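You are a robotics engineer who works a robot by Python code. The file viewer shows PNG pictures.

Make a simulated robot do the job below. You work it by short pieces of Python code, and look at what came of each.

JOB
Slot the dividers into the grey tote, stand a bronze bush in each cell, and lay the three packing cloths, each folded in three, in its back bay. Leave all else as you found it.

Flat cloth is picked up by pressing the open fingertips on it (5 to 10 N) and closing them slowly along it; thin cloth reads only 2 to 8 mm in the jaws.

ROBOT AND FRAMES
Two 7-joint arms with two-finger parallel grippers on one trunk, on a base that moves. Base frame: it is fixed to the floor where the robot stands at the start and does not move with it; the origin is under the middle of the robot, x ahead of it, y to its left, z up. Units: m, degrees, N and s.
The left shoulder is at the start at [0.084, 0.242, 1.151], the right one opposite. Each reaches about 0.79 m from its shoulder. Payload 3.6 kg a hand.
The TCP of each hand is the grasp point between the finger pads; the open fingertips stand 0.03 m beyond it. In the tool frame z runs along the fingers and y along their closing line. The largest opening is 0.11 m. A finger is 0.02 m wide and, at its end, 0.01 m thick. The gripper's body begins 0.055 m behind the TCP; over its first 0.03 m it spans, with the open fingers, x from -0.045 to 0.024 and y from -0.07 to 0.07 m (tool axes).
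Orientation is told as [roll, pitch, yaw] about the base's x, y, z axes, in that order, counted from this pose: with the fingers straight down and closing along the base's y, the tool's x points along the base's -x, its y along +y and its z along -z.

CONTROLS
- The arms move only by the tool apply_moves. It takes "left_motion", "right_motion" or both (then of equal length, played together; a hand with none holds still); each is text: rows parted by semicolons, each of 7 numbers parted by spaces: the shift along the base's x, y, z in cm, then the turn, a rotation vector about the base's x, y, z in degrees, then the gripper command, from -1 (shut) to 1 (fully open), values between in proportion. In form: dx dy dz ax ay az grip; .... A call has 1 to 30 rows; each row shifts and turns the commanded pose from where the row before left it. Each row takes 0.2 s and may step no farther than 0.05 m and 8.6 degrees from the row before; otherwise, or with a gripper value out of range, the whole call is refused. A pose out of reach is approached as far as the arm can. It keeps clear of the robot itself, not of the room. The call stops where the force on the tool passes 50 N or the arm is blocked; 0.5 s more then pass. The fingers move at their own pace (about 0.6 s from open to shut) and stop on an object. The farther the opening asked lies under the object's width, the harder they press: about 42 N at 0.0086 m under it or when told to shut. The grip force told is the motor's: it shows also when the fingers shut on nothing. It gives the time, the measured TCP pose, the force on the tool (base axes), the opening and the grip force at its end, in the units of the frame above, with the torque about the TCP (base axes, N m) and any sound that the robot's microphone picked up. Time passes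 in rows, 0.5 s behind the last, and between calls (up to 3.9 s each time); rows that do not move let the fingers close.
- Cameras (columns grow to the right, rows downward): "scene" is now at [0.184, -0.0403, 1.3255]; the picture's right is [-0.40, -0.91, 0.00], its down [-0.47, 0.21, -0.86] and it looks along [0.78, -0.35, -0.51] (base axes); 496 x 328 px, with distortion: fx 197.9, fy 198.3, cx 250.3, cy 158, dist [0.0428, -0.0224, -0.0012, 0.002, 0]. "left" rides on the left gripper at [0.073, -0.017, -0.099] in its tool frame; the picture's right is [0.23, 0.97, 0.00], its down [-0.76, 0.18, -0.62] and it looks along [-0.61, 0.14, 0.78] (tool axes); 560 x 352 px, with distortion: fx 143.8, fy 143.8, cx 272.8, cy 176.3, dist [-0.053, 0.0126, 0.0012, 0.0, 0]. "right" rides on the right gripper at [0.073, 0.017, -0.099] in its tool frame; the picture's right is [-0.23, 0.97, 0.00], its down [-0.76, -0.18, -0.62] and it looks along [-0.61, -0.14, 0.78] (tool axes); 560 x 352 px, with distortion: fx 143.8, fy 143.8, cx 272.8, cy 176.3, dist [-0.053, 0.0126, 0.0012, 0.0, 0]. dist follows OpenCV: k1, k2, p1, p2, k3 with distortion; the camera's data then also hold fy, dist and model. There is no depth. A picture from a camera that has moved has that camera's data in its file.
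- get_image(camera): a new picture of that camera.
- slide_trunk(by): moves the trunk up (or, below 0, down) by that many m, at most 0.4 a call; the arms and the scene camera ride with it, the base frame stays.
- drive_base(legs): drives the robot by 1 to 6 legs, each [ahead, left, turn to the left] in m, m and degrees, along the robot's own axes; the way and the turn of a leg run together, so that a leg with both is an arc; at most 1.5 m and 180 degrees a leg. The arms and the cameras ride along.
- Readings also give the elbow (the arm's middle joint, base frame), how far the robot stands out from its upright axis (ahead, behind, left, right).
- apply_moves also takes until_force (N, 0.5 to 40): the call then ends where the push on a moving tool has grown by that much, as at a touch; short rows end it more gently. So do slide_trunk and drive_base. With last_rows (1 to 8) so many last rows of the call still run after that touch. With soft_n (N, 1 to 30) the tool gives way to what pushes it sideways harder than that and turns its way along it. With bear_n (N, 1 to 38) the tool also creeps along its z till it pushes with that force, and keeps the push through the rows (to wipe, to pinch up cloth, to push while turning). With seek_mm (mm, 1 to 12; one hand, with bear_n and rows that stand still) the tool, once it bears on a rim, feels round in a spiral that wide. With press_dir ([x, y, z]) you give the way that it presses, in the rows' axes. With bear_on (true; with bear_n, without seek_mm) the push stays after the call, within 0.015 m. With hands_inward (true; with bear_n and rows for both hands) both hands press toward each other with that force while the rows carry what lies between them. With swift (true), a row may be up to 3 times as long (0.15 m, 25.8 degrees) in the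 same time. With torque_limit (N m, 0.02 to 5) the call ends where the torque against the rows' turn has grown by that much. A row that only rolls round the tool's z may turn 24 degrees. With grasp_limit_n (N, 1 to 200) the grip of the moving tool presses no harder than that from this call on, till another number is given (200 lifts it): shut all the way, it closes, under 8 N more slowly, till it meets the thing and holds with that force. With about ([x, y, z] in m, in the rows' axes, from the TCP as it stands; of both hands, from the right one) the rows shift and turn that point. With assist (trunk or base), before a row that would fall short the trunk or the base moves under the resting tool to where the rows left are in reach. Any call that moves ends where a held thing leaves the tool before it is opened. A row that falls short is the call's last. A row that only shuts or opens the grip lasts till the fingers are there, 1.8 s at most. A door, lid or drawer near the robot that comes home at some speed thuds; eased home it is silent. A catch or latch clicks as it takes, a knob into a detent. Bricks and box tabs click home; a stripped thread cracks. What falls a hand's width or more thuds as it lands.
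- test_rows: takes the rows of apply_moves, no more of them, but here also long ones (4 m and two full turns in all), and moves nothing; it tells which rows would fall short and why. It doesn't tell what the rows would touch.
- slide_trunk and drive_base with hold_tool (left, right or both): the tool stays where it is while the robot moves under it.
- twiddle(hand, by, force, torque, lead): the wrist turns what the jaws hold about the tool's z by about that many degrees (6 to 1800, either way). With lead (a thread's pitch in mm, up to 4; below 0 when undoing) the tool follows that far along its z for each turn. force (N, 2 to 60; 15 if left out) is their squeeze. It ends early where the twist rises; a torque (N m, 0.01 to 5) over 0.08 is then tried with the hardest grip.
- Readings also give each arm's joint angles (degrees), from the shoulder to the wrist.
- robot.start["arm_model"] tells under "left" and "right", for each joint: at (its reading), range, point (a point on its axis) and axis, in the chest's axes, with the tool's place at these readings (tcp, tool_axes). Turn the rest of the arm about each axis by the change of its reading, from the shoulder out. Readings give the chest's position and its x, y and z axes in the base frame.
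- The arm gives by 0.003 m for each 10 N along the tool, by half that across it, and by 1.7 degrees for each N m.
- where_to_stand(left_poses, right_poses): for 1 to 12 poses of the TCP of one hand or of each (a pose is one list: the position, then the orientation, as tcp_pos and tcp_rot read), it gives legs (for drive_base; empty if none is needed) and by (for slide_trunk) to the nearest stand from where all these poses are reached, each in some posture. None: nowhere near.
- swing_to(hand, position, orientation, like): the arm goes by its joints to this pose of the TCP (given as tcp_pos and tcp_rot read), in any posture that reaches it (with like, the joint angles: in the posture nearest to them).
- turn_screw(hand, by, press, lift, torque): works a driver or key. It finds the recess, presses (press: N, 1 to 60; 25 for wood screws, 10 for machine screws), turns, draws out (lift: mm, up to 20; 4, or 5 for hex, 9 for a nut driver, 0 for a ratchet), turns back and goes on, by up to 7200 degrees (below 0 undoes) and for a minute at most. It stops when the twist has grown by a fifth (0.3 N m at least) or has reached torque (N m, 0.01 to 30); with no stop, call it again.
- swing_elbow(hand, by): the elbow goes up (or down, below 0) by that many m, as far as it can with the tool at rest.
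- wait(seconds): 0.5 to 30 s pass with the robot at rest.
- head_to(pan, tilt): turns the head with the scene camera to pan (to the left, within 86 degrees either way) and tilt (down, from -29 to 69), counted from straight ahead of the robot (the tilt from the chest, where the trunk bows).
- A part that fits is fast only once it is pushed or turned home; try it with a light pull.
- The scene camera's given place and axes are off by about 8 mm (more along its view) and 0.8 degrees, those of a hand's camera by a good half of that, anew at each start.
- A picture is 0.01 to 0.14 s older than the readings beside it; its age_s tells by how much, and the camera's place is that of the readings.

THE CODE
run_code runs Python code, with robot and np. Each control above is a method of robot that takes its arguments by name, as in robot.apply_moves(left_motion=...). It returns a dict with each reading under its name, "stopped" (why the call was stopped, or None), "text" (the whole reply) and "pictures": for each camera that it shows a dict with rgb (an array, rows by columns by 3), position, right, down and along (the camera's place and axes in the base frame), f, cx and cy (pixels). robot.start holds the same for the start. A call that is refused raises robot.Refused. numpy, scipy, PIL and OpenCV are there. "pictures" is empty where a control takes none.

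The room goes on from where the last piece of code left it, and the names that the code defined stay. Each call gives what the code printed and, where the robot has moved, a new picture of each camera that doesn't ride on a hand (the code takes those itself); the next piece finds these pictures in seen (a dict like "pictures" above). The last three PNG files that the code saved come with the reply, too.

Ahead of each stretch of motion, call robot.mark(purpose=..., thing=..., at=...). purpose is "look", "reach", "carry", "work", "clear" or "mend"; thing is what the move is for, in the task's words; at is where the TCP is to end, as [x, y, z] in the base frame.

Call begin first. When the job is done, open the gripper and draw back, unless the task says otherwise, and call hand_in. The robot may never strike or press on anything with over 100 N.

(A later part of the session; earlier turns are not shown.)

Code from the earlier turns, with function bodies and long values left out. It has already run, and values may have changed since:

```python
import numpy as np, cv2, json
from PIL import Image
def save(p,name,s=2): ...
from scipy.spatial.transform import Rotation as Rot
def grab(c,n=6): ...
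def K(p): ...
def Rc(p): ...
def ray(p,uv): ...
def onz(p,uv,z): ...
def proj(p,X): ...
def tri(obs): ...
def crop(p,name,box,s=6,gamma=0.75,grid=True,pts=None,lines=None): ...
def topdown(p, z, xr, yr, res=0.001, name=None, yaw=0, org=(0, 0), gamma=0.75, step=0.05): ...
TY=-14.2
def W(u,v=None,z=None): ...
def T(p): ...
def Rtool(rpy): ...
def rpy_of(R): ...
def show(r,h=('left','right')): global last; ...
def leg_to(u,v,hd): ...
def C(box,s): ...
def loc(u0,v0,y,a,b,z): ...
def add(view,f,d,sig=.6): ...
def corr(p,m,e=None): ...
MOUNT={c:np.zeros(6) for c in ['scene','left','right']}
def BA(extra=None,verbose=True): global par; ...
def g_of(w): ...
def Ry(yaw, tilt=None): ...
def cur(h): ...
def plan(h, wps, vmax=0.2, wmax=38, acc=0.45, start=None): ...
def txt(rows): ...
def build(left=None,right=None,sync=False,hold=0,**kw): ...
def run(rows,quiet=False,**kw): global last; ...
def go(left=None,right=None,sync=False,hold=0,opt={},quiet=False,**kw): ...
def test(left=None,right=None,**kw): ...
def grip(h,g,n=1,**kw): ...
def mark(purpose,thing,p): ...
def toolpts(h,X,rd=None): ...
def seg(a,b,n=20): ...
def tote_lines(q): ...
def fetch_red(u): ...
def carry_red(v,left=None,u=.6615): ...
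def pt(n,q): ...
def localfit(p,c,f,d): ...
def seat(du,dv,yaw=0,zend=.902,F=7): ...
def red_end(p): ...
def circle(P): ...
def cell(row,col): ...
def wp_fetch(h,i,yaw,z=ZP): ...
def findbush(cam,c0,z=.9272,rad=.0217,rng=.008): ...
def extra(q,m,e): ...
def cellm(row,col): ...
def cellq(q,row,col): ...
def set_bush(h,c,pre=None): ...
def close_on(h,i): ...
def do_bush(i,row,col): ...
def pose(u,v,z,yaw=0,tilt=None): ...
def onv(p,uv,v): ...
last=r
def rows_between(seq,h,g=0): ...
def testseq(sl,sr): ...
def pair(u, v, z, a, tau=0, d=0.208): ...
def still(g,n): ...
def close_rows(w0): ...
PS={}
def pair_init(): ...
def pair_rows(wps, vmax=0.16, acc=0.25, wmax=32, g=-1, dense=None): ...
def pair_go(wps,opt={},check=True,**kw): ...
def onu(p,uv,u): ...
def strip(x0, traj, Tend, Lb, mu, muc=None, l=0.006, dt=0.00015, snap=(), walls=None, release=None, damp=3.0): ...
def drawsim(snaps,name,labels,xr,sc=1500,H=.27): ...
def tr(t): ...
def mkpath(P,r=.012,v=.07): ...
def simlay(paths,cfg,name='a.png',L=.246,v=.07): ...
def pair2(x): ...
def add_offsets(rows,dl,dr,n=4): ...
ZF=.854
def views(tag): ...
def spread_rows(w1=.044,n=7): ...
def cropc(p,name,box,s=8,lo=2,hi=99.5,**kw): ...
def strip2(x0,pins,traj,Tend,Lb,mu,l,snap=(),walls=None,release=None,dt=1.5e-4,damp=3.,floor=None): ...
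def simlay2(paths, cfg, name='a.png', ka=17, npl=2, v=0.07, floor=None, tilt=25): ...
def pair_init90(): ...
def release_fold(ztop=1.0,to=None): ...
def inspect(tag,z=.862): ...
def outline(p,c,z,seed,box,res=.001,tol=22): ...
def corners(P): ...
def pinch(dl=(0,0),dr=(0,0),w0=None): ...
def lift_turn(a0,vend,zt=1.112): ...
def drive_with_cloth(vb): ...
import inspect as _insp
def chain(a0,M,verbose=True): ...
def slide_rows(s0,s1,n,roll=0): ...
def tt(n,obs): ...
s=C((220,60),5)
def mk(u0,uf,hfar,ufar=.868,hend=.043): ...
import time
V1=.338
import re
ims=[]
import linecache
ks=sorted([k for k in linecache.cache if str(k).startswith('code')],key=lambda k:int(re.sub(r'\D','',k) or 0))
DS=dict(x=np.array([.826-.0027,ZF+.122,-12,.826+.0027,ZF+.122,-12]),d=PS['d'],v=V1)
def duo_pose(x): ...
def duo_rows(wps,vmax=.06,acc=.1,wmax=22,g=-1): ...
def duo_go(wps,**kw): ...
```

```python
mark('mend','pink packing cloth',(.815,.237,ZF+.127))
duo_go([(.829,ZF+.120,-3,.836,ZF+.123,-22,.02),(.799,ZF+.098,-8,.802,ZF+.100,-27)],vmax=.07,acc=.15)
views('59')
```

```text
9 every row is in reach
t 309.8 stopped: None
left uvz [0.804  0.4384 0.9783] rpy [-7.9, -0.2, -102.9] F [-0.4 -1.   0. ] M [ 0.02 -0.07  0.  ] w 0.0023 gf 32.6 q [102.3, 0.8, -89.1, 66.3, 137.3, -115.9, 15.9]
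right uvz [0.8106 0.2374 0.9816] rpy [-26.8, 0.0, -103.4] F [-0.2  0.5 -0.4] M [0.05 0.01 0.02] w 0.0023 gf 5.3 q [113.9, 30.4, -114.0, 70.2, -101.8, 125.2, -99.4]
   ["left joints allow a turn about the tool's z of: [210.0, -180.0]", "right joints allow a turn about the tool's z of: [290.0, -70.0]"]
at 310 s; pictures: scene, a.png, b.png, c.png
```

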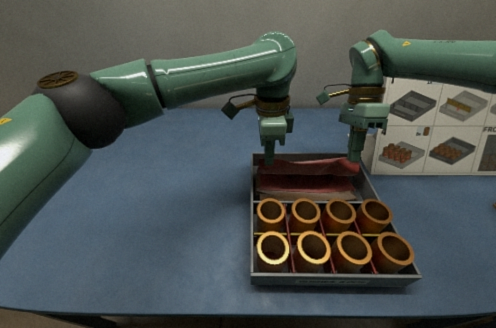

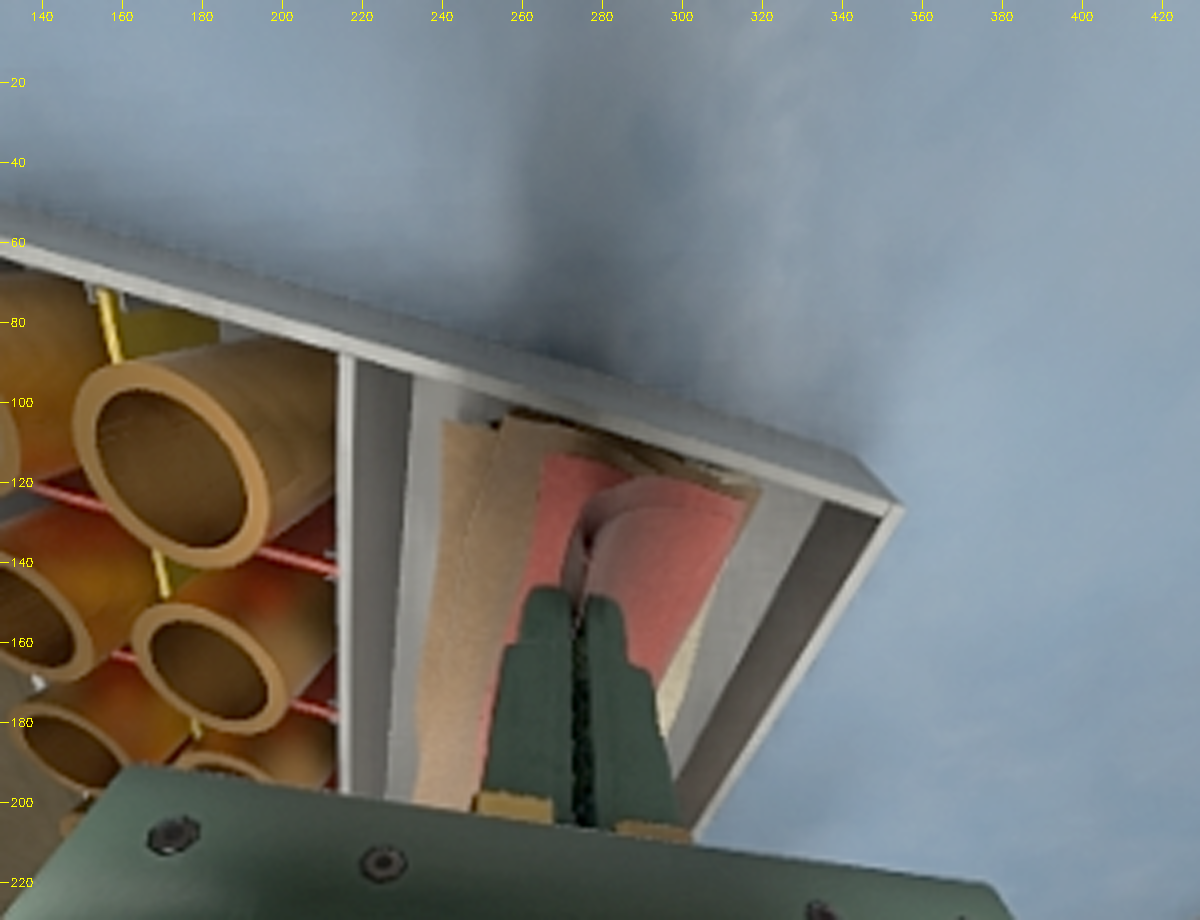

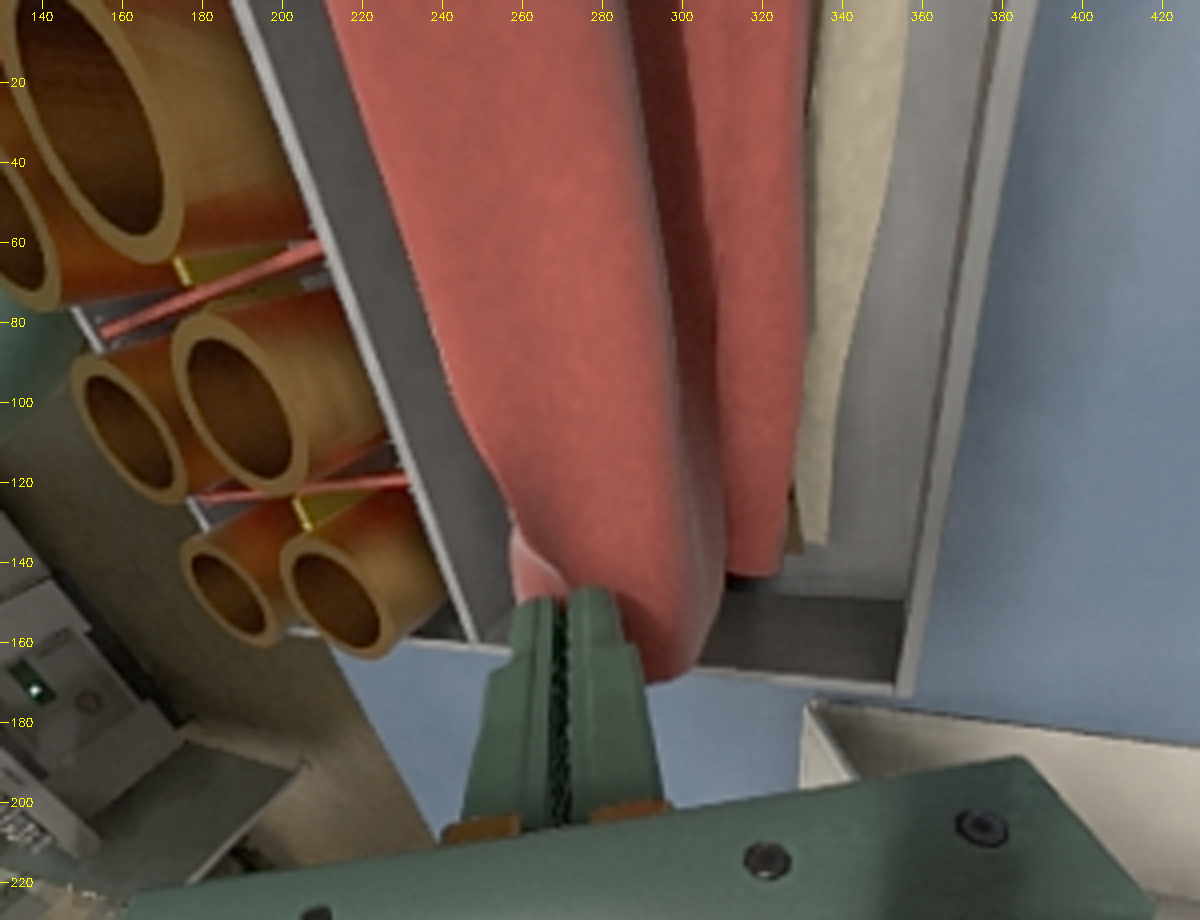

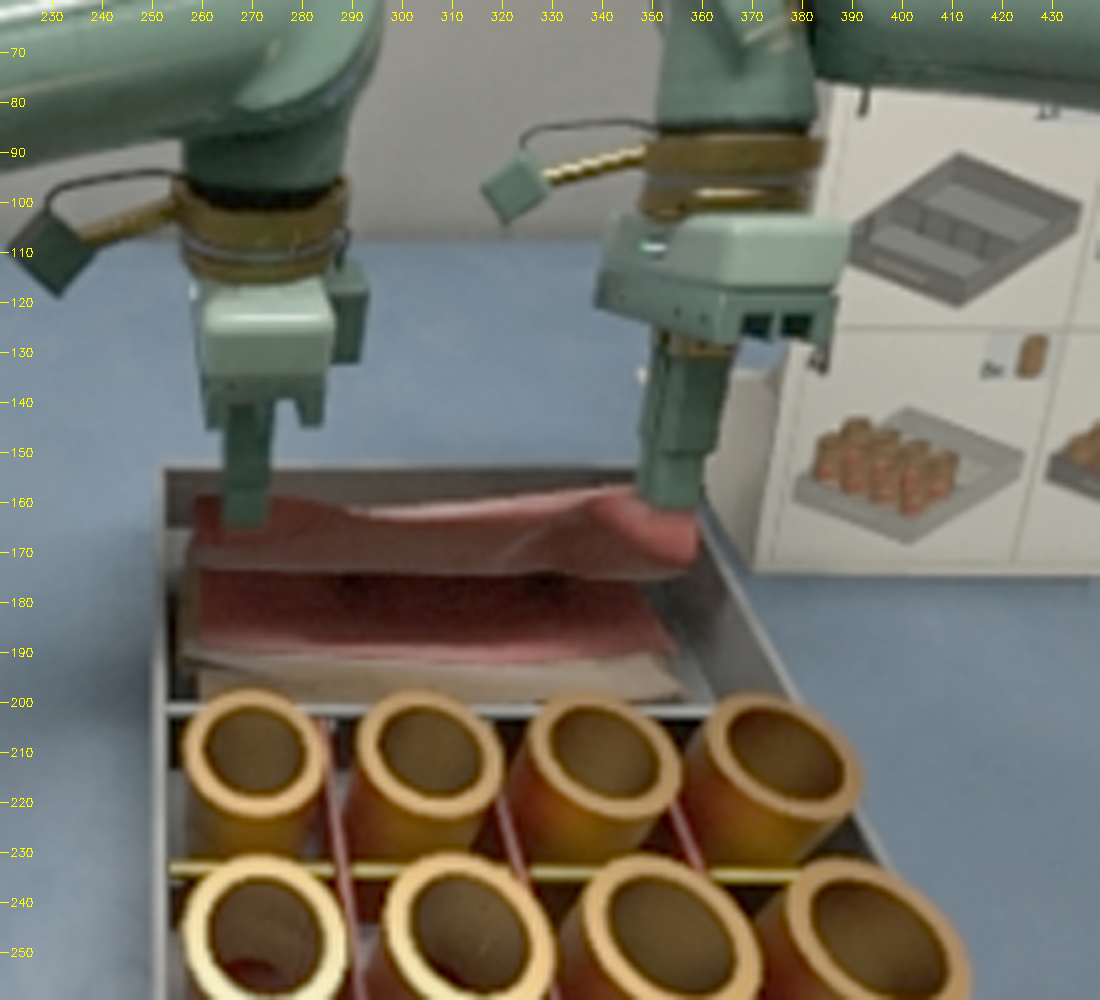

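```python
L59,R59,S59=grab('left',24),grab('right',24),grab('scene',24)
def enh(p,name,box,s,lo=1,hi=99.5,ch=None):
    x0,y0,x1,y1=box; g=p['rgb'].astype(float); g=g[...,0] if ch=='r' else g[...,1] if ch=='g' else g.mean(-1)
    sub=g[y0:y1,x0:x1]; a_,b=np.percentile(sub,[lo,hi]); q=dict(p); q['rgb']=np.repeat(np.clip((g-a_)/(b-a_)*255,0,255).astype(np.uint8)[...,None],3,-1); crop(q,name,box,s,gamma=1)
crop(R59,'a.png',(260,0,360,180),7,gamma=.8)
enh(R59,'b.png',(275,0,335,175),7,ch='r')
crop(L59,'c.png',(250,100,330,200),11,gamma=.8)
```

```text
at 310 s; pictures: a.png, b.png, c.png
```

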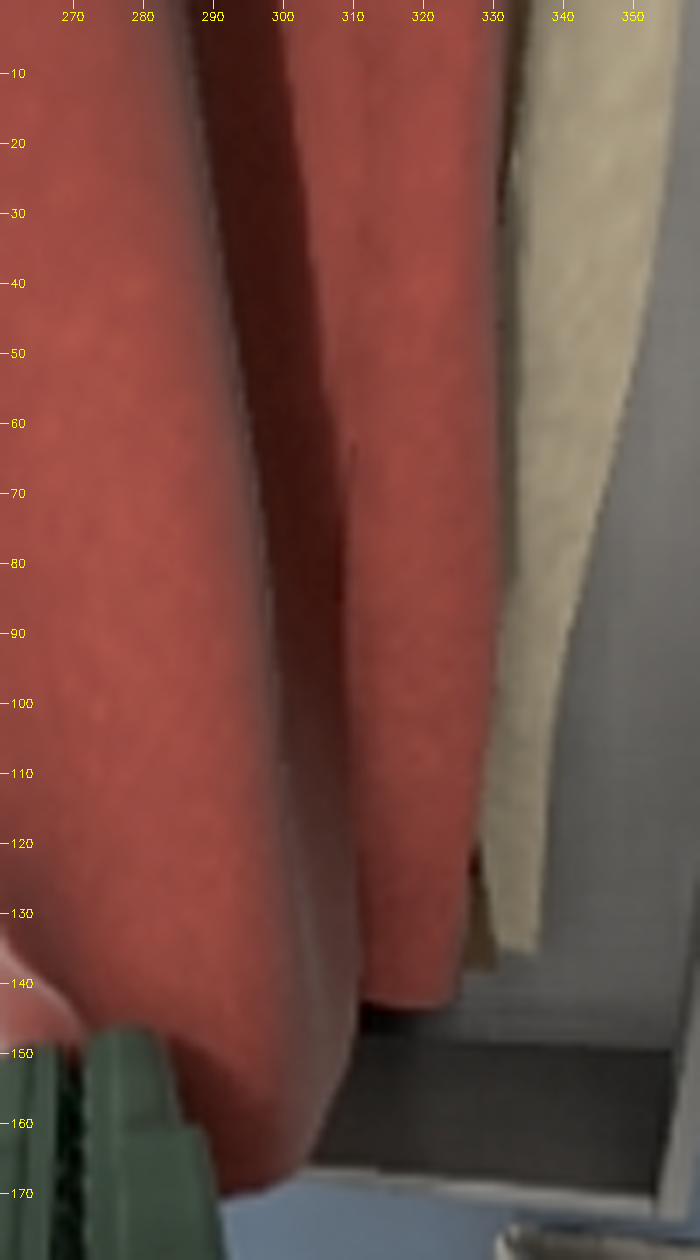

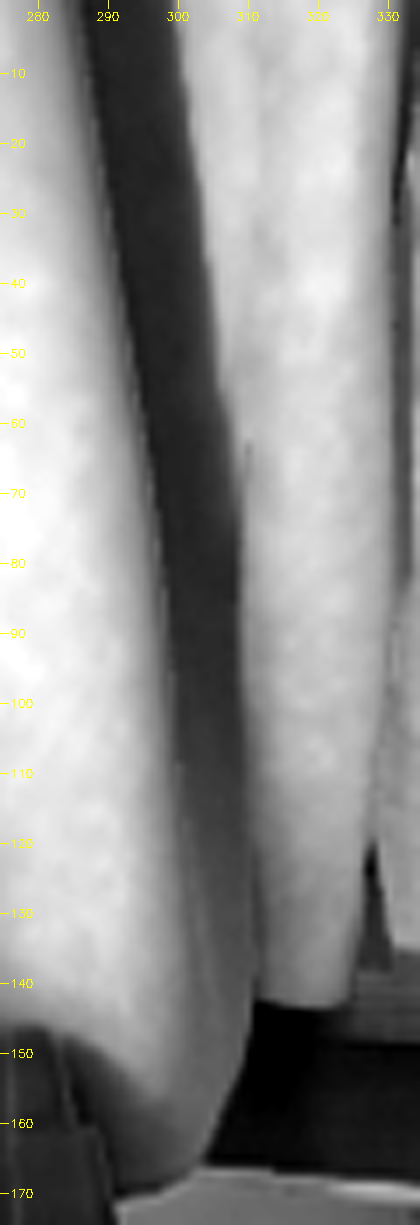

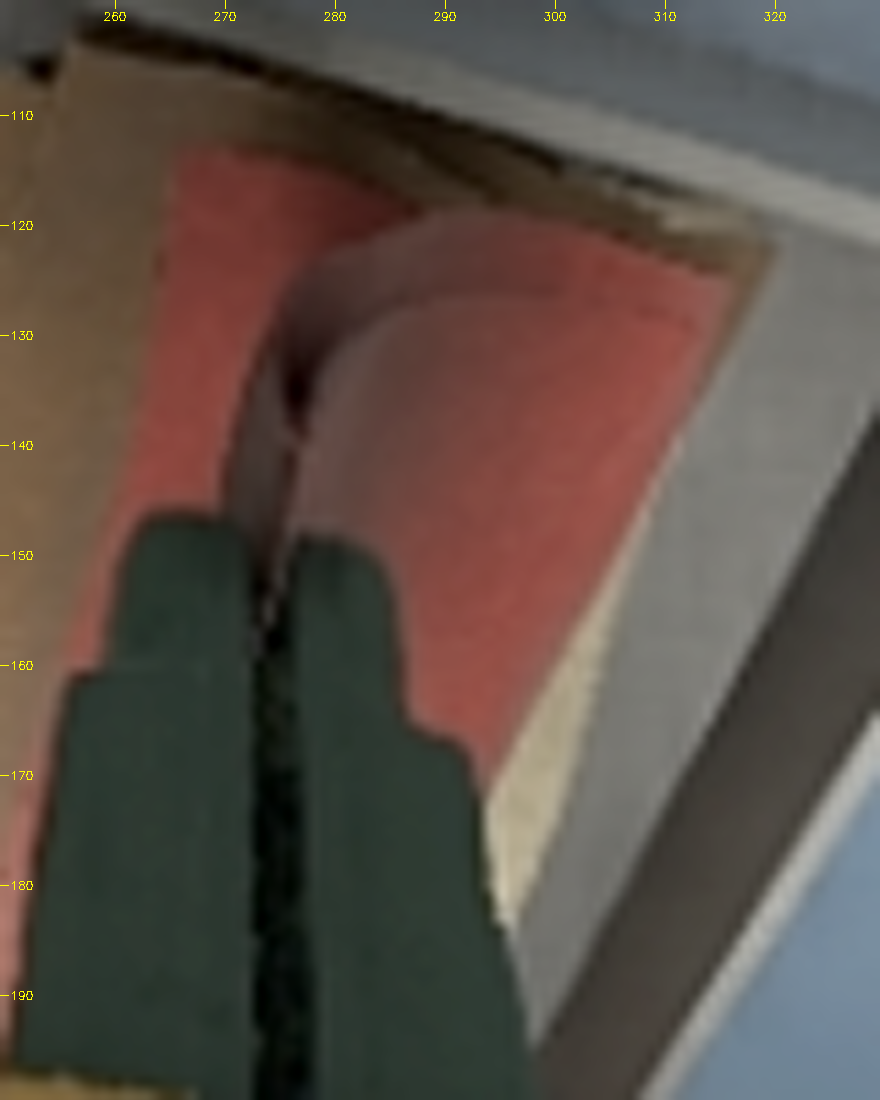

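```python
def prof(k,px,v=.213):
    c=corr(globals()[k],MOUNT['right']); P=np.array([T(onv(c,np.array(q,float),v)).reshape(-1,3)[0] for q in px]); return P
for v_ in (.208,.213,.218):
    P=prof('R59',[(290,170),(296,169.5),(302,166),(306,158),(309,150),(310.5,143),(318,143),(324,142.5),(330,138),(336,135.5)],v_); print(v_); print(P[:,[0,2]].round(3).tolist())
print('tip',cur('right')[0]+.03*T(cur('right')[1][:,2]))
for v_ in (.213,):
    P=prof('R55',[(291,170.5),(300,170),(308,171.5),(314,172.5),(316.5,168),(317,149),(326,148.5),(334,146)],v_); print('55',P[:,[0,2]].round(3).tolist())
    P=prof('R58',[(290,170),(296,168.5),(298.5,164),(250,159),(249,152),(254,161)],v_); print('58',P[:,[0,2]].round(3).tolist())
    P=prof('R56',[(291,169),(296,167),(246,158),(250,161)],v_); print('56',P[:,[0,2]].round(3).tolist())
    P=prof('R54',[(285,159),(248,160),(255,162.5)],v_); print('54',P[:,[0,2]].round(3).tolist())
```

```text
0.208
[[0.731, 0.94], [0.737, 0.938], [0.742, 0.93], [0.742, 0.913], [0.74, 0.893], [0.737, 0.874], [0.748, 0.873], [0.756, 0.871], [0.761, 0.857], [0.768, 0.848]]
0.213
[[0.733, 0.946], [0.739, 0.944], [0.743, 0.937], [0.743, 0.92], [0.742, 0.901], [0.739, 0.883], [0.749, 0.882], [0.756, 0.88], [0.762, 0.867], [0.768, 0.859]]
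0.218
[[0.734, 0.952], [0.74, 0.95], [0.745, 0.943], [0.744, 0.927], [0.743, 0.91], [0.74, 0.892], [0.75, 0.891], [0.757, 0.889], [0.762, 0.876], [0.768, 0.869]]
tip [0.7971 0.2372 0.9548]
55 [[0.713, 0.895], [0.722, 0.897], [0.729, 0.902], [0.735, 0.906], [0.739, 0.899], [0.752, 0.86], [0.762, 0.863], [0.774, 0.861]]
58 [[0.805, 0.987], [0.812, 0.984], [0.814, 0.975], [0.749, 0.962], [0.741, 0.943], [0.756, 0.967]]
56 [[0.793, 0.983], [0.799, 0.981], [0.738, 0.931], [0.745, 0.942]]
54 [[0.797, 0.953], [0.75, 0.929], [0.759, 0.941]]
at 310 s; pictures: none, as the robot has not moved
```

```python
def prof(k,px,v=.213):
    c=corr(globals()[k],MOUNT['right']); return np.array([onv(c,np.array(q,float),v).reshape(-1,3)[0] for q in px])
for v_ in (.208,.213,.218):
    P=prof('R59',[(290,170),(296,169.5),(302,166),(306,158),(309,150),(310.5,143),(318,143),(324,142.5),(330,138),(336,135.5)],v_); print(v_); print(P[:,[0,2]].round(3).tolist())
print('tip',cur('right')[0]+.03*T(cur('right')[1][:,2]))
for v_ in (.213,):
    P=prof('R55',[(291,170.5),(300,170),(308,171.5),(314,172.5),(316.5,168),(317,149),(326,148.5),(334,146)],v_); print('55',P[:,[0,2]].round(3).tolist())
    P=prof('R58',[(290,170),(296,168.5),(298.5,164),(250,159),(249,152),(254,161)],v_); print('58',P[:,[0,2]].round(3).tolist())
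    P=prof('R56',[(291,169),(296,167),(246,158),(250,161)],v_); print('56',P[:,[0,2]].round(3).tolist())
    P=prof('R54',[(285,159),(248,160),(255,162.5)],v_); print('54',P[:,[0,2]].round(3).tolist())
```

```text
0.208
[[0.807, 0.94], [0.813, 0.938], [0.818, 0.93], [0.818, 0.913], [0.816, 0.893], [0.813, 0.874], [0.824, 0.873], [0.832, 0.871], [0.838, 0.857], [0.845, 0.848]]
0.213
[[0.81, 0.946], [0.816, 0.944], [0.821, 0.937], [0.82, 0.92], [0.819, 0.901], [0.816, 0.883], [0.826, 0.882], [0.834, 0.88], [0.839, 0.867], [0.846, 0.859]]
0.218
[[0.813, 0.952], [0.819, 0.95], [0.823, 0.943], [0.823, 0.927], [0.822, 0.91], [0.819, 0.892], [0.828, 0.891], [0.836, 0.889], [0.841, 0.876], [0.847, 0.869]]
tip [0.7971 0.2372 0.9548]
55 [[0.789, 0.895], [0.799, 0.897], [0.806, 0.902], [0.812, 0.906], [0.817, 0.899], [0.83, 0.86], [0.84, 0.863], [0.852, 0.861]]
58 [[0.885, 0.987], [0.891, 0.984], [0.894, 0.975], [0.826, 0.962], [0.818, 0.943], [0.834, 0.967]]
56 [[0.872, 0.983], [0.878, 0.981], [0.816, 0.931], [0.822, 0.942]]
54 [[0.876, 0.953], [0.828, 0.929], [0.837, 0.941]]
at 310 s; pictures: none, as the robot has not moved
```

```python
def path3(P,v=.07):
    P=np.array(P,float); X,t=mkpath(P[:,:2],v=v); s=np.linspace(0,len(P)-1,len(t)); return np.c_[X,np.interp(s,range(len(P)),P[:,2])],t
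def simlay3(seqs,cfg,name='a.png',ka=17,floor=None,snaps=None,H=.16):
    # seqs: list of lists of strokes, each stroke a list of (u,h,tilt); cfg: (Lb,mu,open angle of the two legs at the pinch)
    N=51; l=.006; items=[(S_,c) for S_ in seqs for c in cfg]; TR=[]
    for S_,c in items:
        Xs=[np.array([S_[0][0]]*2,float)]; ts=[np.array([0,1.])]; t0=1.; ends=[]
        for st in S_:
            X,t=path3(st); Xs.append(X); ts.append(t+t0+1e-4); t0+=t[-1]+.4; ends.append(t0-.05)
        TR.append((np.vstack(Xs),np.concatenate(ts),ends))
    Tm=max(t[-1] for X,t,e in TR)+.4; tg=np.arange(0,Tm+1.2,.001)
    G=np.stack([np.stack([np.interp(tg,t,X[:,k]) for k in range(3)],1) for X,t,e in TR],1)
    j=np.arange(N)-ka; rel=np.c_[-np.sign(j)*.0015,(1-np.abs(j))*l]; pins=np.arange(ka-1,ka+2); x0=G[0][:,None,:2]+rel[None]
    op=np.radians([c[2] for S_,c in items])
    def tr(t):
        i=int(t/.001); w=t/.001-i; g=G[i]*(1-w)+G[i+1]*w; k=min(1,t/.5); a_=np.radians(g[:,2])*k; o_=.25+(op-.25)*k; top=g[:,:2]+np.c_[-np.sin(a_),np.cos(a_)]*(l*np.cos(o_))[:,None]
        return np.stack([top+l*np.c_[np.sin(a_+o_),-np.cos(a_+o_)],top,top+l*np.c_[np.sin(a_-o_),-np.cos(a_-o_)]],1)
    sn=sorted(set(np.round(TR[0][2][:-1],2).tolist()+[Tm-.02]))
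    o=strip2(x0,pins,tr,Tm+1,[c[0] for P,c in items],[c[1] for P,c in items],l,snap=sn,walls=(.72,.877),release=Tm,floor=floor); lab=[]
    for b,(P,c) in enumerate(items):
        x=o[-1][b,::-1]; s=np.arange(N)*l; i1=np.argmax(np.where(s<.16,x[:,0],0)); i2=np.argmin(np.where((s>s[i1])&(s<.26),x[:,0],9))
        print(b//len(cfg),c,'end %.3f  crease1 s %.3f u %.3f  crease2 s %.3f u %.3f  top edge u %.3f  hmax %.3f'%(x[0,0],s[i1],x[i1,0],s[i2],x[i2,0],x[-1,0],x[:,1].max())); lab.append('%d %s'%(b//len(cfg),c))
    drawsim(o,name,lab,(.72,.90),H=H,sc=2000); return o
FLO=([.72,.738,.746,.756,.77,.80,.83,.85,.86,.877],[0,0,.018,.026,.025,.018,.016,.012,0,0])
s1=[(.768,.262,18),(.764,.220,16),(.789,.200,14),(.862,.125,10)]
sA=[(.862,.125,10),(.868,.130,9),(.816,.093,6),(.780,.054,4),(.773,.041,4)]
s2=[(.862,.125,10),(.869,.139,-12)]
s3=[(.869,.139,-12),(.831,.124,-22),(.797,.101,-27)]
hold=[(.797,.101,-27),(.7971,.101,-27)]
t0=time.time()
o=simlay3([[s1,s2,s3,hold],[s1,sA]],[(.014,.7,70),(.017,.7,70),(.02,.7,70),(.024,.7,70)],floor=FLO); print(time.time()-t0)
```

```text
0 (0.014, 0.7, 70) end 0.757  crease1 s 0.090 u 0.843  crease2 s 0.168 u 0.769  top edge u 0.877  hmax 0.040
0 (0.017, 0.7, 70) end 0.743  crease1 s 0.102 u 0.840  crease2 s 0.174 u 0.775  top edge u 0.877  hmax 0.043
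0 (0.02, 0.7, 70) end 0.737  crease1 s 0.102 u 0.834  crease2 s 0.174 u 0.775  top edge u 0.877  hmax 0.047
0 (0.024, 0.7, 70) end 0.729  crease1 s 0.114 u 0.836  crease2 s 0.186 u 0.782  top edge u 0.877  hmax 0.047
1 (0.014, 0.7, 70) end 0.756  crease1 s 0.102 u 0.851  crease2 s 0.186 u 0.773  top edge u 0.867  hmax 0.038
1 (0.017, 0.7, 70) end 0.739  crease1 s 0.108 u 0.841  crease2 s 0.186 u 0.774  top edge u 0.871  hmax 0.042
1 (0.02, 0.7, 70) end 0.735  crease1 s 0.114 u 0.839  crease2 s 0.186 u 0.780  top edge u 0.874  hmax 0.045
1 (0.024, 0.7, 70) end 0.726  crease1 s 0.120 u 0.832  crease2 s 0.186 u 0.779  top edge u 0.872  hmax 0.047
56.67318296432495
at 310 s; pictures: a.png
```

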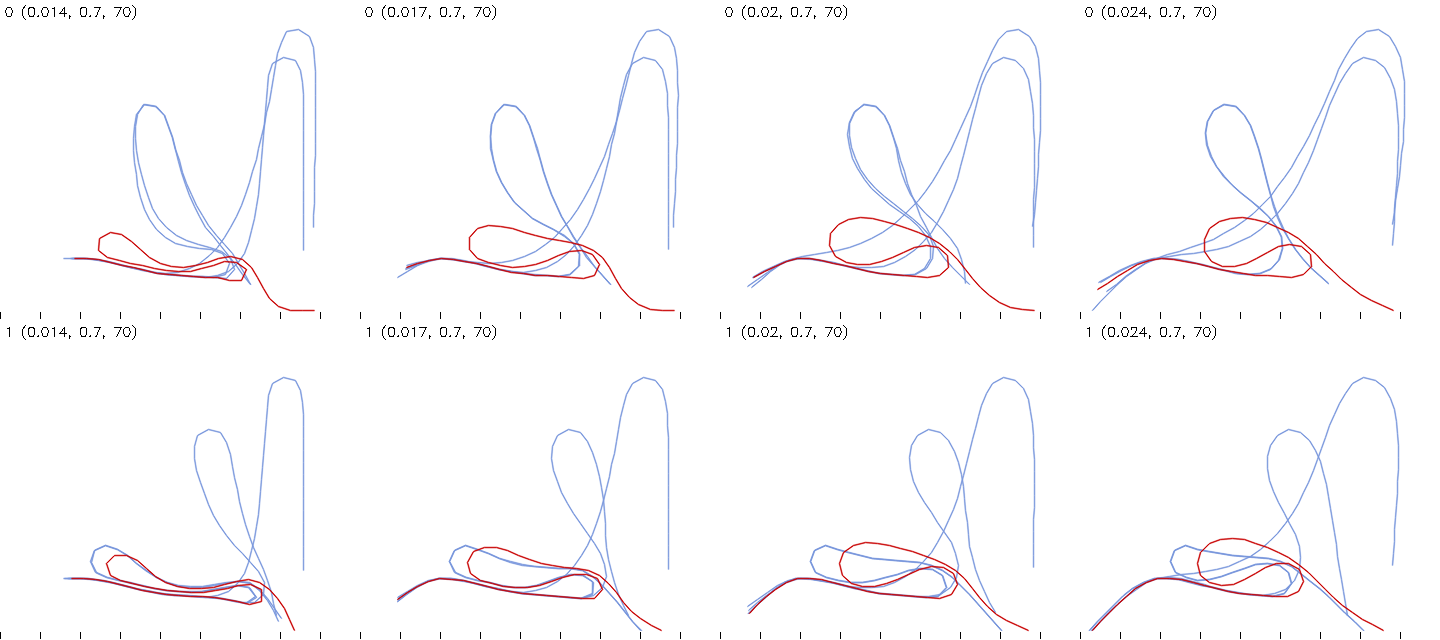

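```python
for k,q in (('S53',s(908,401)),('S54',s(668,498))):
    c=corr(globals()[k],MOUNT['scene'])
    print(k,[onv(c,np.array(q,float),v_).reshape(-1,3)[0].round(3).tolist() for v_ in (.2,.206,.213,.22)])
ims=[]
for k,box in (('S53',(365,90,425,170)),('S54',(320,115,380,195)),('S56',(320,115,380,195)),('S58',(320,115,380,195)),('S59',(320,135,380,215))):
    p=globals()[k]; im=cv2.resize(p['rgb'][box[1]:box[3],box[0]:box[2]],None,fx=5,fy=5,interpolation=cv2.INTER_CUBIC); im=(255*(im/255.)**.55).astype(np.uint8); cv2.putText(im,k,(5,20),0,.7,(255,255,0),2); ims.append(im)
Image.fromarray(cv2.resize(np.hstack(ims),None,fx=1.2,fy=1.2)).save('a.png')
cL=corr(L59,MOUNT['left']); cR=corr(R59,MOUNT['right'])
topdown(cL,.878,(.72,.89),(.30,.49),.0002,'b.png',yaw=TY,gamma=1.2,step=.02)
topdown(cR,.880,(.72,.89),(.17,.38),.0002,'c.png',yaw=TY,gamma=1.2,step=.02)
```

```text
S53 [[0.754, 0.2, 1.055], [0.748, 0.206, 1.06], [0.741, 0.213, 1.066], [0.734, 0.22, 1.072]]
S54 [[0.851, 0.2, 0.906], [0.843, 0.206, 0.914], [0.833, 0.213, 0.924], [0.823, 0.22, 0.934]]
at 310 s; pictures: a.png, b.png, c.png
```

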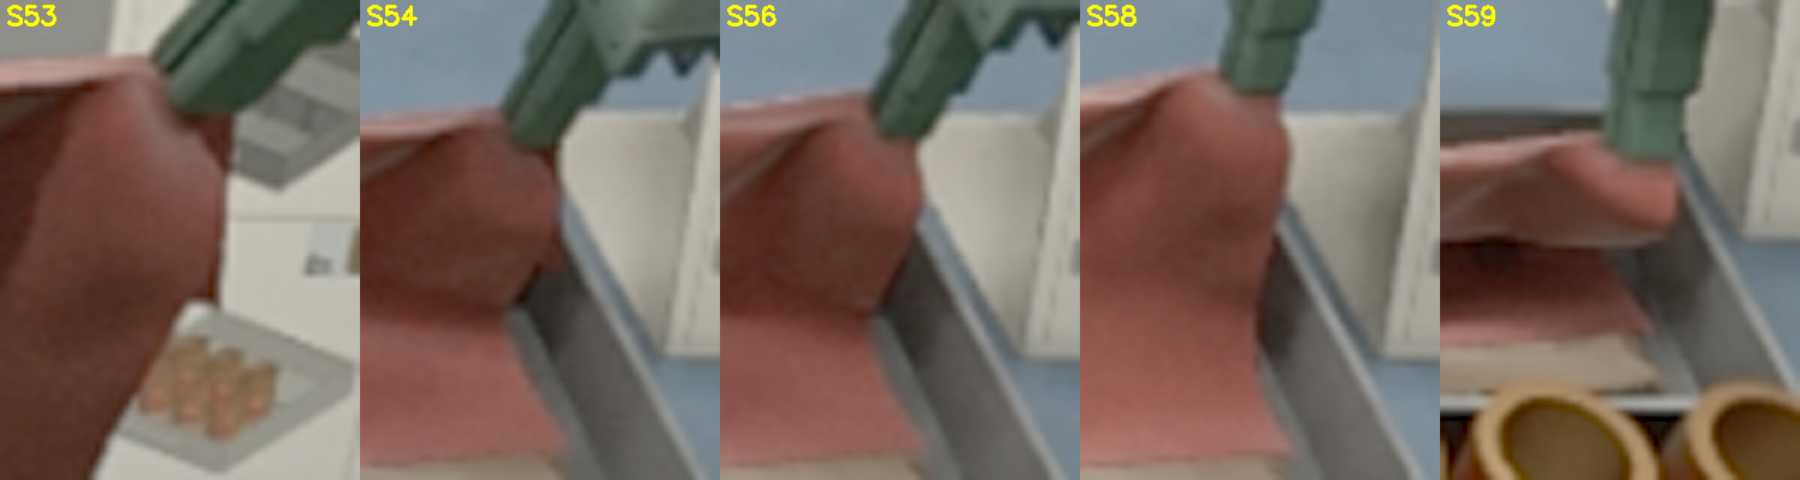

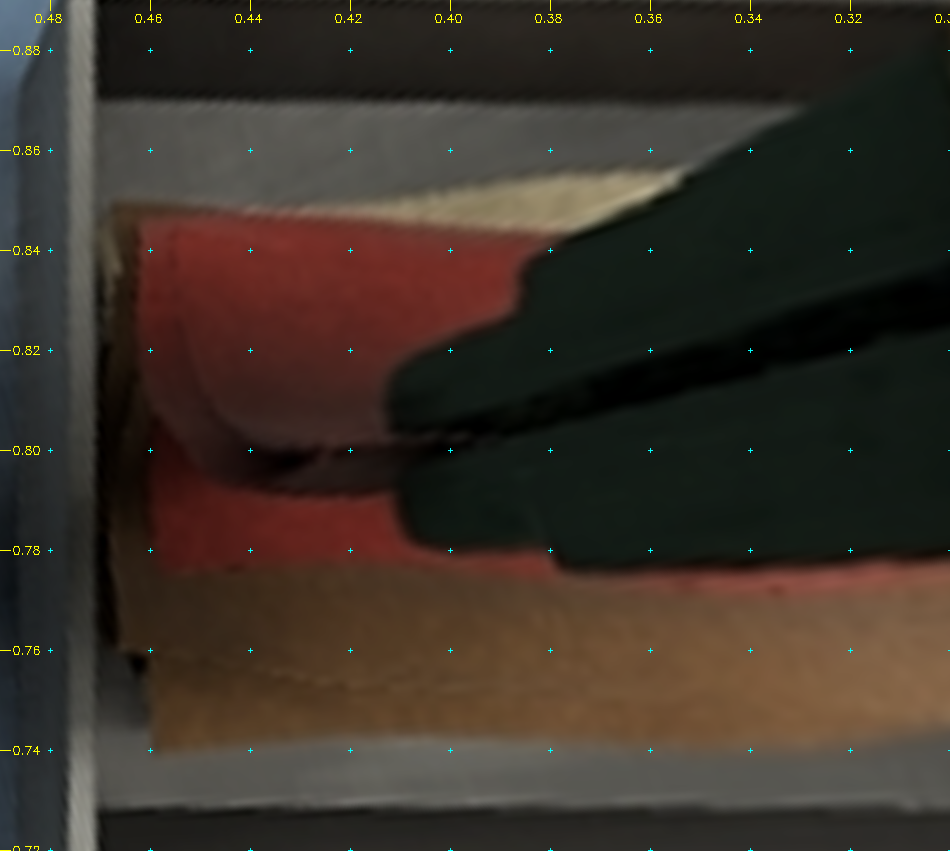

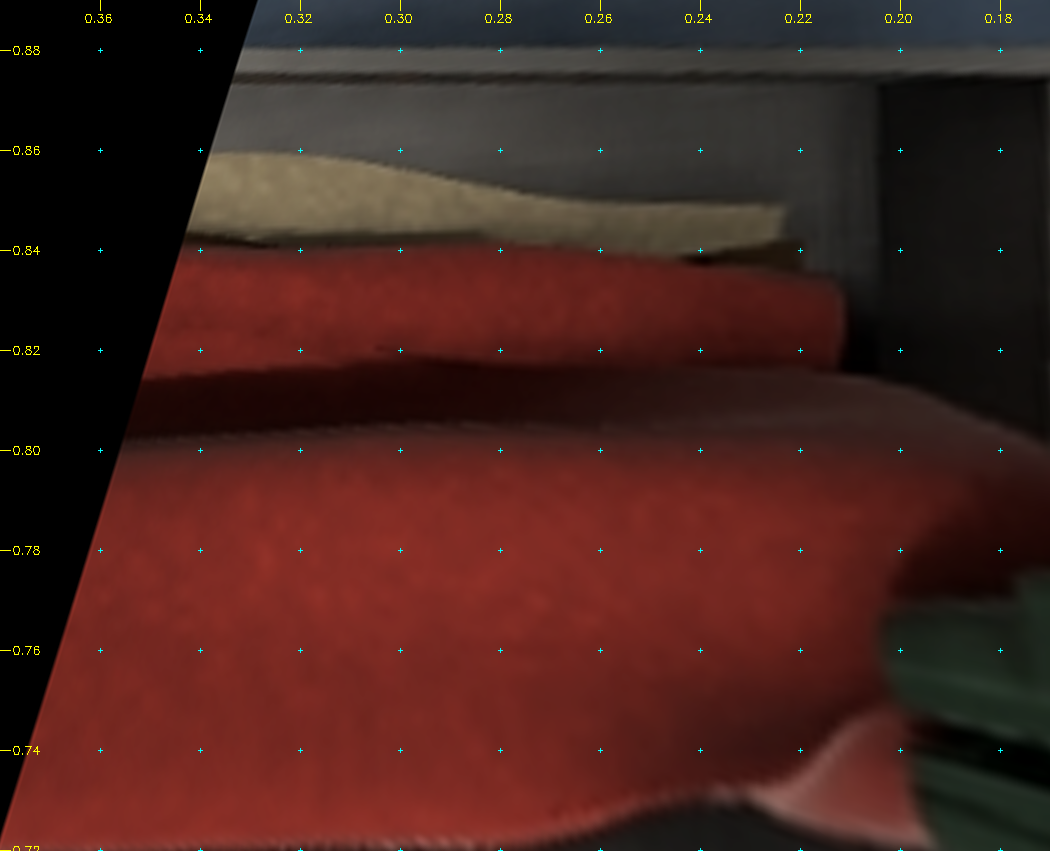

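```python
def init_shape(ue,tip,tilt,ka,nf,opf,opl,l=.006,N=51):
    # polyline: free edge on the stack -> bend -> tip -> flap
    from scipy.interpolate import splprep,splev
    Ll=(N-1-ka)*l; best=None
    for c in np.linspace(0,1,41):
        P0=np.array([ue,np.interp(ue,*FLO)+.002]); P3=np.array(tip); K=np.array([tip[0]-.002,.019])
        P1=P0+(K-P0)*(.6+.6*c); P2=P3+(K-P3)*(.6+.6*c); t=np.linspace(0,1,400)[:,None]
        X=(1-t)**3*P0+3*t*(1-t)**2*P1+3*t*t*(1-t)*P2+t**3*P3; X[:,1]=np.maximum(X[:,1],np.interp(X[:,0],*FLO)+.002)
        S=np.r_[0,np.cumsum(np.linalg.norm(np.diff(X,axis=0),axis=1))]
        if best is None or abs(S[-1]-Ll)<best[0]: best=(abs(S[-1]-Ll),X,S)
    _,X,S=best; s_=np.linspace(S[-1],0,N-ka); long=np.c_[np.interp(s_,S,X[:,0]),np.interp(s_,S,X[:,1])]
    ang=np.radians(np.r_[40,20,8,np.zeros(ka)])[:ka]; fl=np.array(tip)+np.cumsum(l*np.c_[np.sin(ang),-np.cos(ang)],0)
    return np.vstack([fl[::-1],long])
def sim4(x0s,seqs,cfg,ka,nf,rel_wait=1.0,release=True,v=.07):
    # x0s[b]: start shape; seqs[b]: strokes; cfg[b]=(Lb,mu,opf,opl)
    l=.006; TR=[]
    for S_ in seqs:
        Xs=[np.array([S_[0][0]]*2,float)]; ts=[np.array([0,.5])]; t0=.5; ends=[]
        for st in S_:
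            X,t=path3(st,v); Xs.append(X); ts.append(t+t0+1e-4); t0+=t[-1]+.3; ends.append(t0-.03)
        TR.append((np.vstack(Xs),np.concatenate(ts),ends))
    Tm=max(t[-1] for X,t,e in TR)+.3; tg=np.arange(0,Tm+rel_wait+.2,.001)
    G=np.stack([np.stack([np.interp(tg,t,X[:,k]) for k in range(3)],1) for X,t,e in TR],1)
    pins=np.arange(ka-nf,ka+2); x0=np.array(x0s); opf=np.radians([c[2] for c in cfg]); opl=np.radians([c[3] for c in cfg])
    def tr(t):
        i=int(t/.001); w=t/.001-i; g=G[i]*(1-w)+G[i+1]*w; a_=np.radians(g[:,2]); top=g[:,:2]
        f0=x0[:,ka-nf]-x0[:,ka]; l0=x0[:,ka+1]-x0[:,ka]; k=min(1,t/.4)
        af=np.arctan2(f0[:,0],-f0[:,1])*(1-k)+(a_+opf)*k; al=np.arctan2(l0[:,0],-l0[:,1])*(1-k)+(a_-opl)*k; top=x0[:,ka]*(1-k)+top*k
        return np.stack([top+j*l*np.c_[np.sin(af),-np.cos(af)] for j in range(nf,0,-1)]+[top,top+l*np.c_[np.sin(al),-np.cos(al)]],1)
    sn=sorted(set(np.round(TR[0][2][:-1],2).tolist()+[Tm-.02]))
    return strip2(x0,pins,tr,Tm+(rel_wait if release else 0),[c[0] for c in cfg],[c[1] for c in cfg],l,snap=sn,walls=(.72,.877),release=Tm if release else None,floor=FLO)
def rep(o,labs,name='a.png',H=.15):
    for b,lb in enumerate(labs):
        x=o[-1][b,::-1]; s_=np.arange(51)*.006; i1=np.argmax(np.where(s_<.14,x[:,0],0)); i2=np.argmin(np.where((s_>s_[i1])&(s_<.26),x[:,0],9))
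        print(lb,'end %.3f  c1 s %.3f u %.3f  c2 s %.3f u %.3f  edge u %.3f  hmax %.3f'%(x[0,0],s_[i1],x[i1,0],s_[i2],x[i2,0],x[-1,0],x[:,1].max()))
    drawsim(o,name,labs,(.73,.90),H=H,sc=2000)
cf=[(Lb,mu,80,60) for mu in (.6,1.0) for Lb in (.011,.014,.017,.02)]
x0=init_shape(.775,(.860,.124),10,16,4,80,60)
sA=[(.860,.124,10),(.866,.129,9),(.816,.092,6),(.780,.053,4),(.773,.040,4)]
sB=[(.773,.040,4),(.779,.063,4),(.80,.096,4),(.83,.119,5),(.856,.131,6)]
s2=[(.856,.131,6),(.869,.139,-12)]
s3=[(.869,.139,-12),(.831,.124,-22),(.797,.101,-27)]
t0=time.time(); oC=sim4([x0]*8,[[sA,sB,s2,s3]]*8,cf,16,4,release=False); rep(oC,[str(c) for c in cf]); print(time.time()-t0)
```

```text
(0.011, 0.6, 80, 60) end 0.877  c1 s 0.000 u 0.877  c2 s 0.192 u 0.790  edge u 0.834  hmax 0.101
(0.014, 0.6, 80, 60) end 0.861  c1 s 0.000 u 0.861  c2 s 0.192 u 0.789  edge u 0.790  hmax 0.101
(0.017, 0.6, 80, 60) end 0.877  c1 s 0.000 u 0.877  c2 s 0.132 u 0.760  edge u 0.777  hmax 0.101
(0.02, 0.6, 80, 60) end 0.877  c1 s 0.000 u 0.877  c2 s 0.138 u 0.767  edge u 0.774  hmax 0.101
(0.011, 1.0, 80, 60) end 0.793  c1 s 0.060 u 0.850  c2 s 0.180 u 0.787  edge u 0.787  hmax 0.101
(0.014, 1.0, 80, 60) end 0.877  c1 s 0.000 u 0.877  c2 s 0.180 u 0.787  edge u 0.816  hmax 0.101
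(0.017, 1.0, 80, 60) end 0.877  c1 s 0.000 u 0.877  c2 s 0.132 u 0.760  edge u 0.832  hmax 0.101
(0.02, 1.0, 80, 60) end 0.877  c1 s 0.000 u 0.877  c2 s 0.132 u 0.760  edge u 0.817  hmax 0.101
56.00415253639221
at 310 s; pictures: a.png
```

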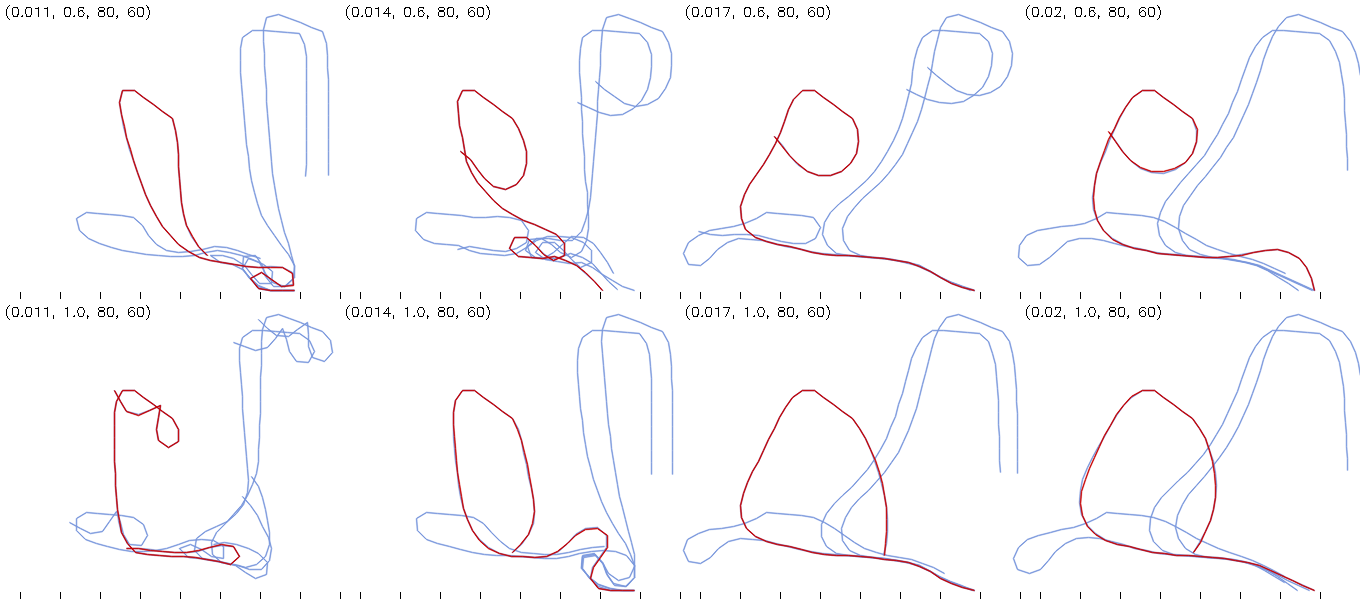

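```python
def walk(P,n,l=.006):
    from scipy.interpolate import PchipInterpolator
    P=np.array(P,float); d=np.r_[0,np.cumsum(np.linalg.norm(np.diff(P,axis=0),axis=1))]; X=PchipInterpolator(d,P)(np.linspace(0,d[-1],6000)); out=[X[0]]; i=0
    for k in range(n):
        dd=np.linalg.norm(X[i:]-out[-1],axis=1); i+=int(np.argmax(dd>=l)); out.append(X[i])
    return np.array(out)
surf=lambda u:(u,np.interp(u,*FLO)+.0012)
def shape54(ka):
    tip=(.860,.124)
    lo=walk([tip,(.852,.121),(.843,.108),(.842,.085),(.851,.05),(.851,.030),(.842,.019),surf(.83),surf(.80),surf(.77),surf(.756),(.74,.027)],50-ka)
    fl=walk([tip,(.8835,.123),(.886,.11),(.880,.06),(.872,.02)],ka)
    return np.vstack([fl[:0:-1],lo])
x0=shape54(16); print(x0[-1],x0[0])
t0=time.time(); oC=sim4([x0]*8,[[sA,sB,s2,s3]]*8,cf,16,4,release=False); rep(oC,[str(c) for c in cf]); print(time.time()-t0)
```

```text
[0.7572 0.0272] [0.8786 0.0512]
(0.011, 0.6, 80, 60) end 0.763  c1 s 0.078 u 0.839  c2 s 0.186 u 0.789  edge u 0.825  hmax 0.101
(0.014, 0.6, 80, 60) end 0.764  c1 s 0.084 u 0.845  c2 s 0.186 u 0.787  edge u 0.779  hmax 0.108
(0.017, 0.6, 80, 60) end 0.764  c1 s 0.090 u 0.847  c2 s 0.186 u 0.786  edge u 0.768  hmax 0.103
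(0.02, 0.6, 80, 60) end 0.761  c1 s 0.090 u 0.845  c2 s 0.180 u 0.785  edge u 0.777  hmax 0.104
(0.011, 1.0, 80, 60) end 0.745  c1 s 0.096 u 0.835  c2 s 0.192 u 0.789  edge u 0.822  hmax 0.101
(0.014, 1.0, 80, 60) end 0.763  c1 s 0.084 u 0.844  c2 s 0.186 u 0.787  edge u 0.788  hmax 0.101
(0.017, 1.0, 80, 60) end 0.762  c1 s 0.090 u 0.846  c2 s 0.186 u 0.786  edge u 0.772  hmax 0.104
(0.02, 1.0, 80, 60) end 0.757  c1 s 0.090 u 0.842  c2 s 0.180 u 0.784  edge u 0.784  hmax 0.101
69.73778867721558
at 310 s; pictures: a.png
```

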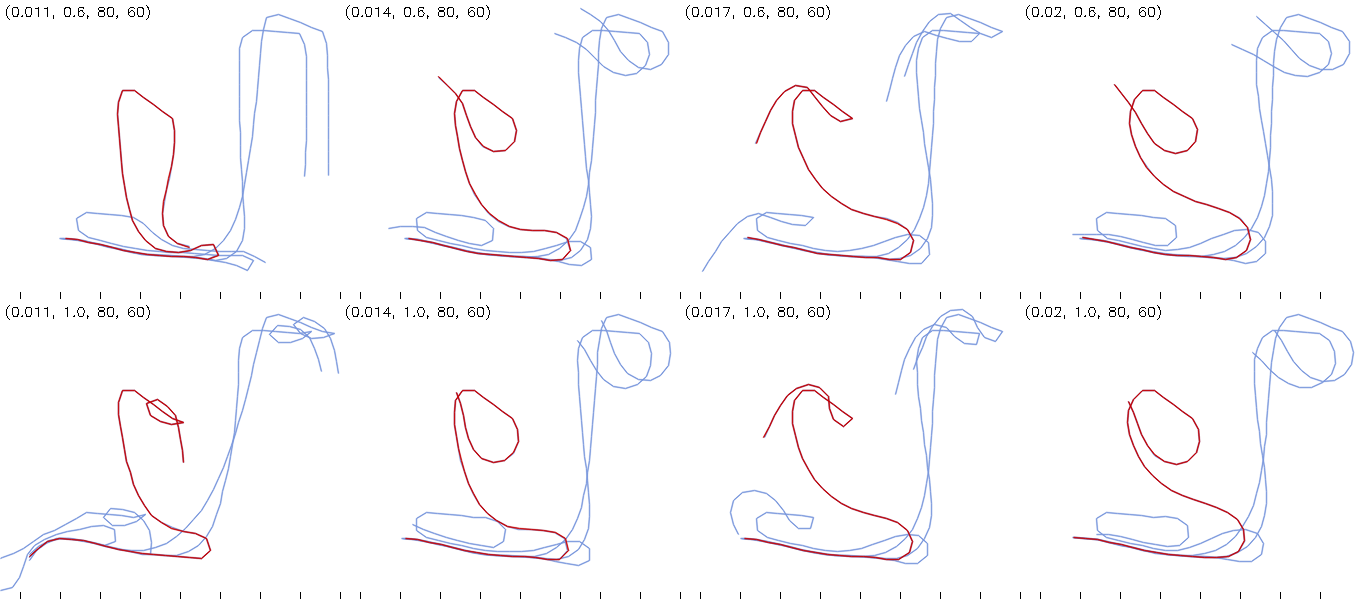

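```python
src=_insp.getsource(strip2)
old=[l for l in src.split('\n') if 'if walls' in l][0]
new='''        if walls:
            dw=x-np.stack([np.full(x.shape[:2],.8805),np.clip(x[...,1],-.02,.046)],-1); nw=np.sqrt((dw**2).sum(-1))+1e-9; dw=dw/nw[...,None]; tw=np.stack([-dw[...,1],dw[...,0]],-1)
            fw=np.maximum(kc*(.0045-nw)-4*(v*dw).sum(-1),0)*(nw<.0045); vw=(v*tw).sum(-1)
            F+=fw[...,None]*dw-(np.sign(vw)*np.minimum(.4*fw,np.abs(vw)*m/dt*.3))[...,None]*tw'''
exec(src.replace(old,new))
x0=shape54(16)
t0=time.time(); oC=sim4([x0]*8,[[sA,sB,s2,s3]]*8,cf,16,4,release=False); rep(oC,[str(c) for c in cf]); print(time.time()-t0)
```

```text
(0.011, 0.6, 80, 60) end 0.763  c1 s 0.078 u 0.840  c2 s 0.186 u 0.789  edge u 0.826  hmax 0.101
(0.014, 0.6, 80, 60) end 0.763  c1 s 0.084 u 0.846  c2 s 0.186 u 0.788  edge u 0.849  hmax 0.101
(0.017, 0.6, 80, 60) end 0.763  c1 s 0.084 u 0.844  c2 s 0.180 u 0.785  edge u 0.849  hmax 0.101
(0.02, 0.6, 80, 60) end 0.761  c1 s 0.090 u 0.843  c2 s 0.180 u 0.784  edge u 0.848  hmax 0.101
(0.011, 1.0, 80, 60) end 0.763  c1 s 0.078 u 0.840  c2 s 0.186 u 0.789  edge u 0.826  hmax 0.101
(0.014, 1.0, 80, 60) end 0.763  c1 s 0.084 u 0.845  c2 s 0.186 u 0.788  edge u 0.847  hmax 0.101
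(0.017, 1.0, 80, 60) end 0.763  c1 s 0.090 u 0.844  c2 s 0.180 u 0.785  edge u 0.849  hmax 0.101
(0.02, 1.0, 80, 60) end 0.761  c1 s 0.090 u 0.843  c2 s 0.180 u 0.784  edge u 0.848  hmax 0.101
58.75634694099426
at 310 s; pictures: a.png
```

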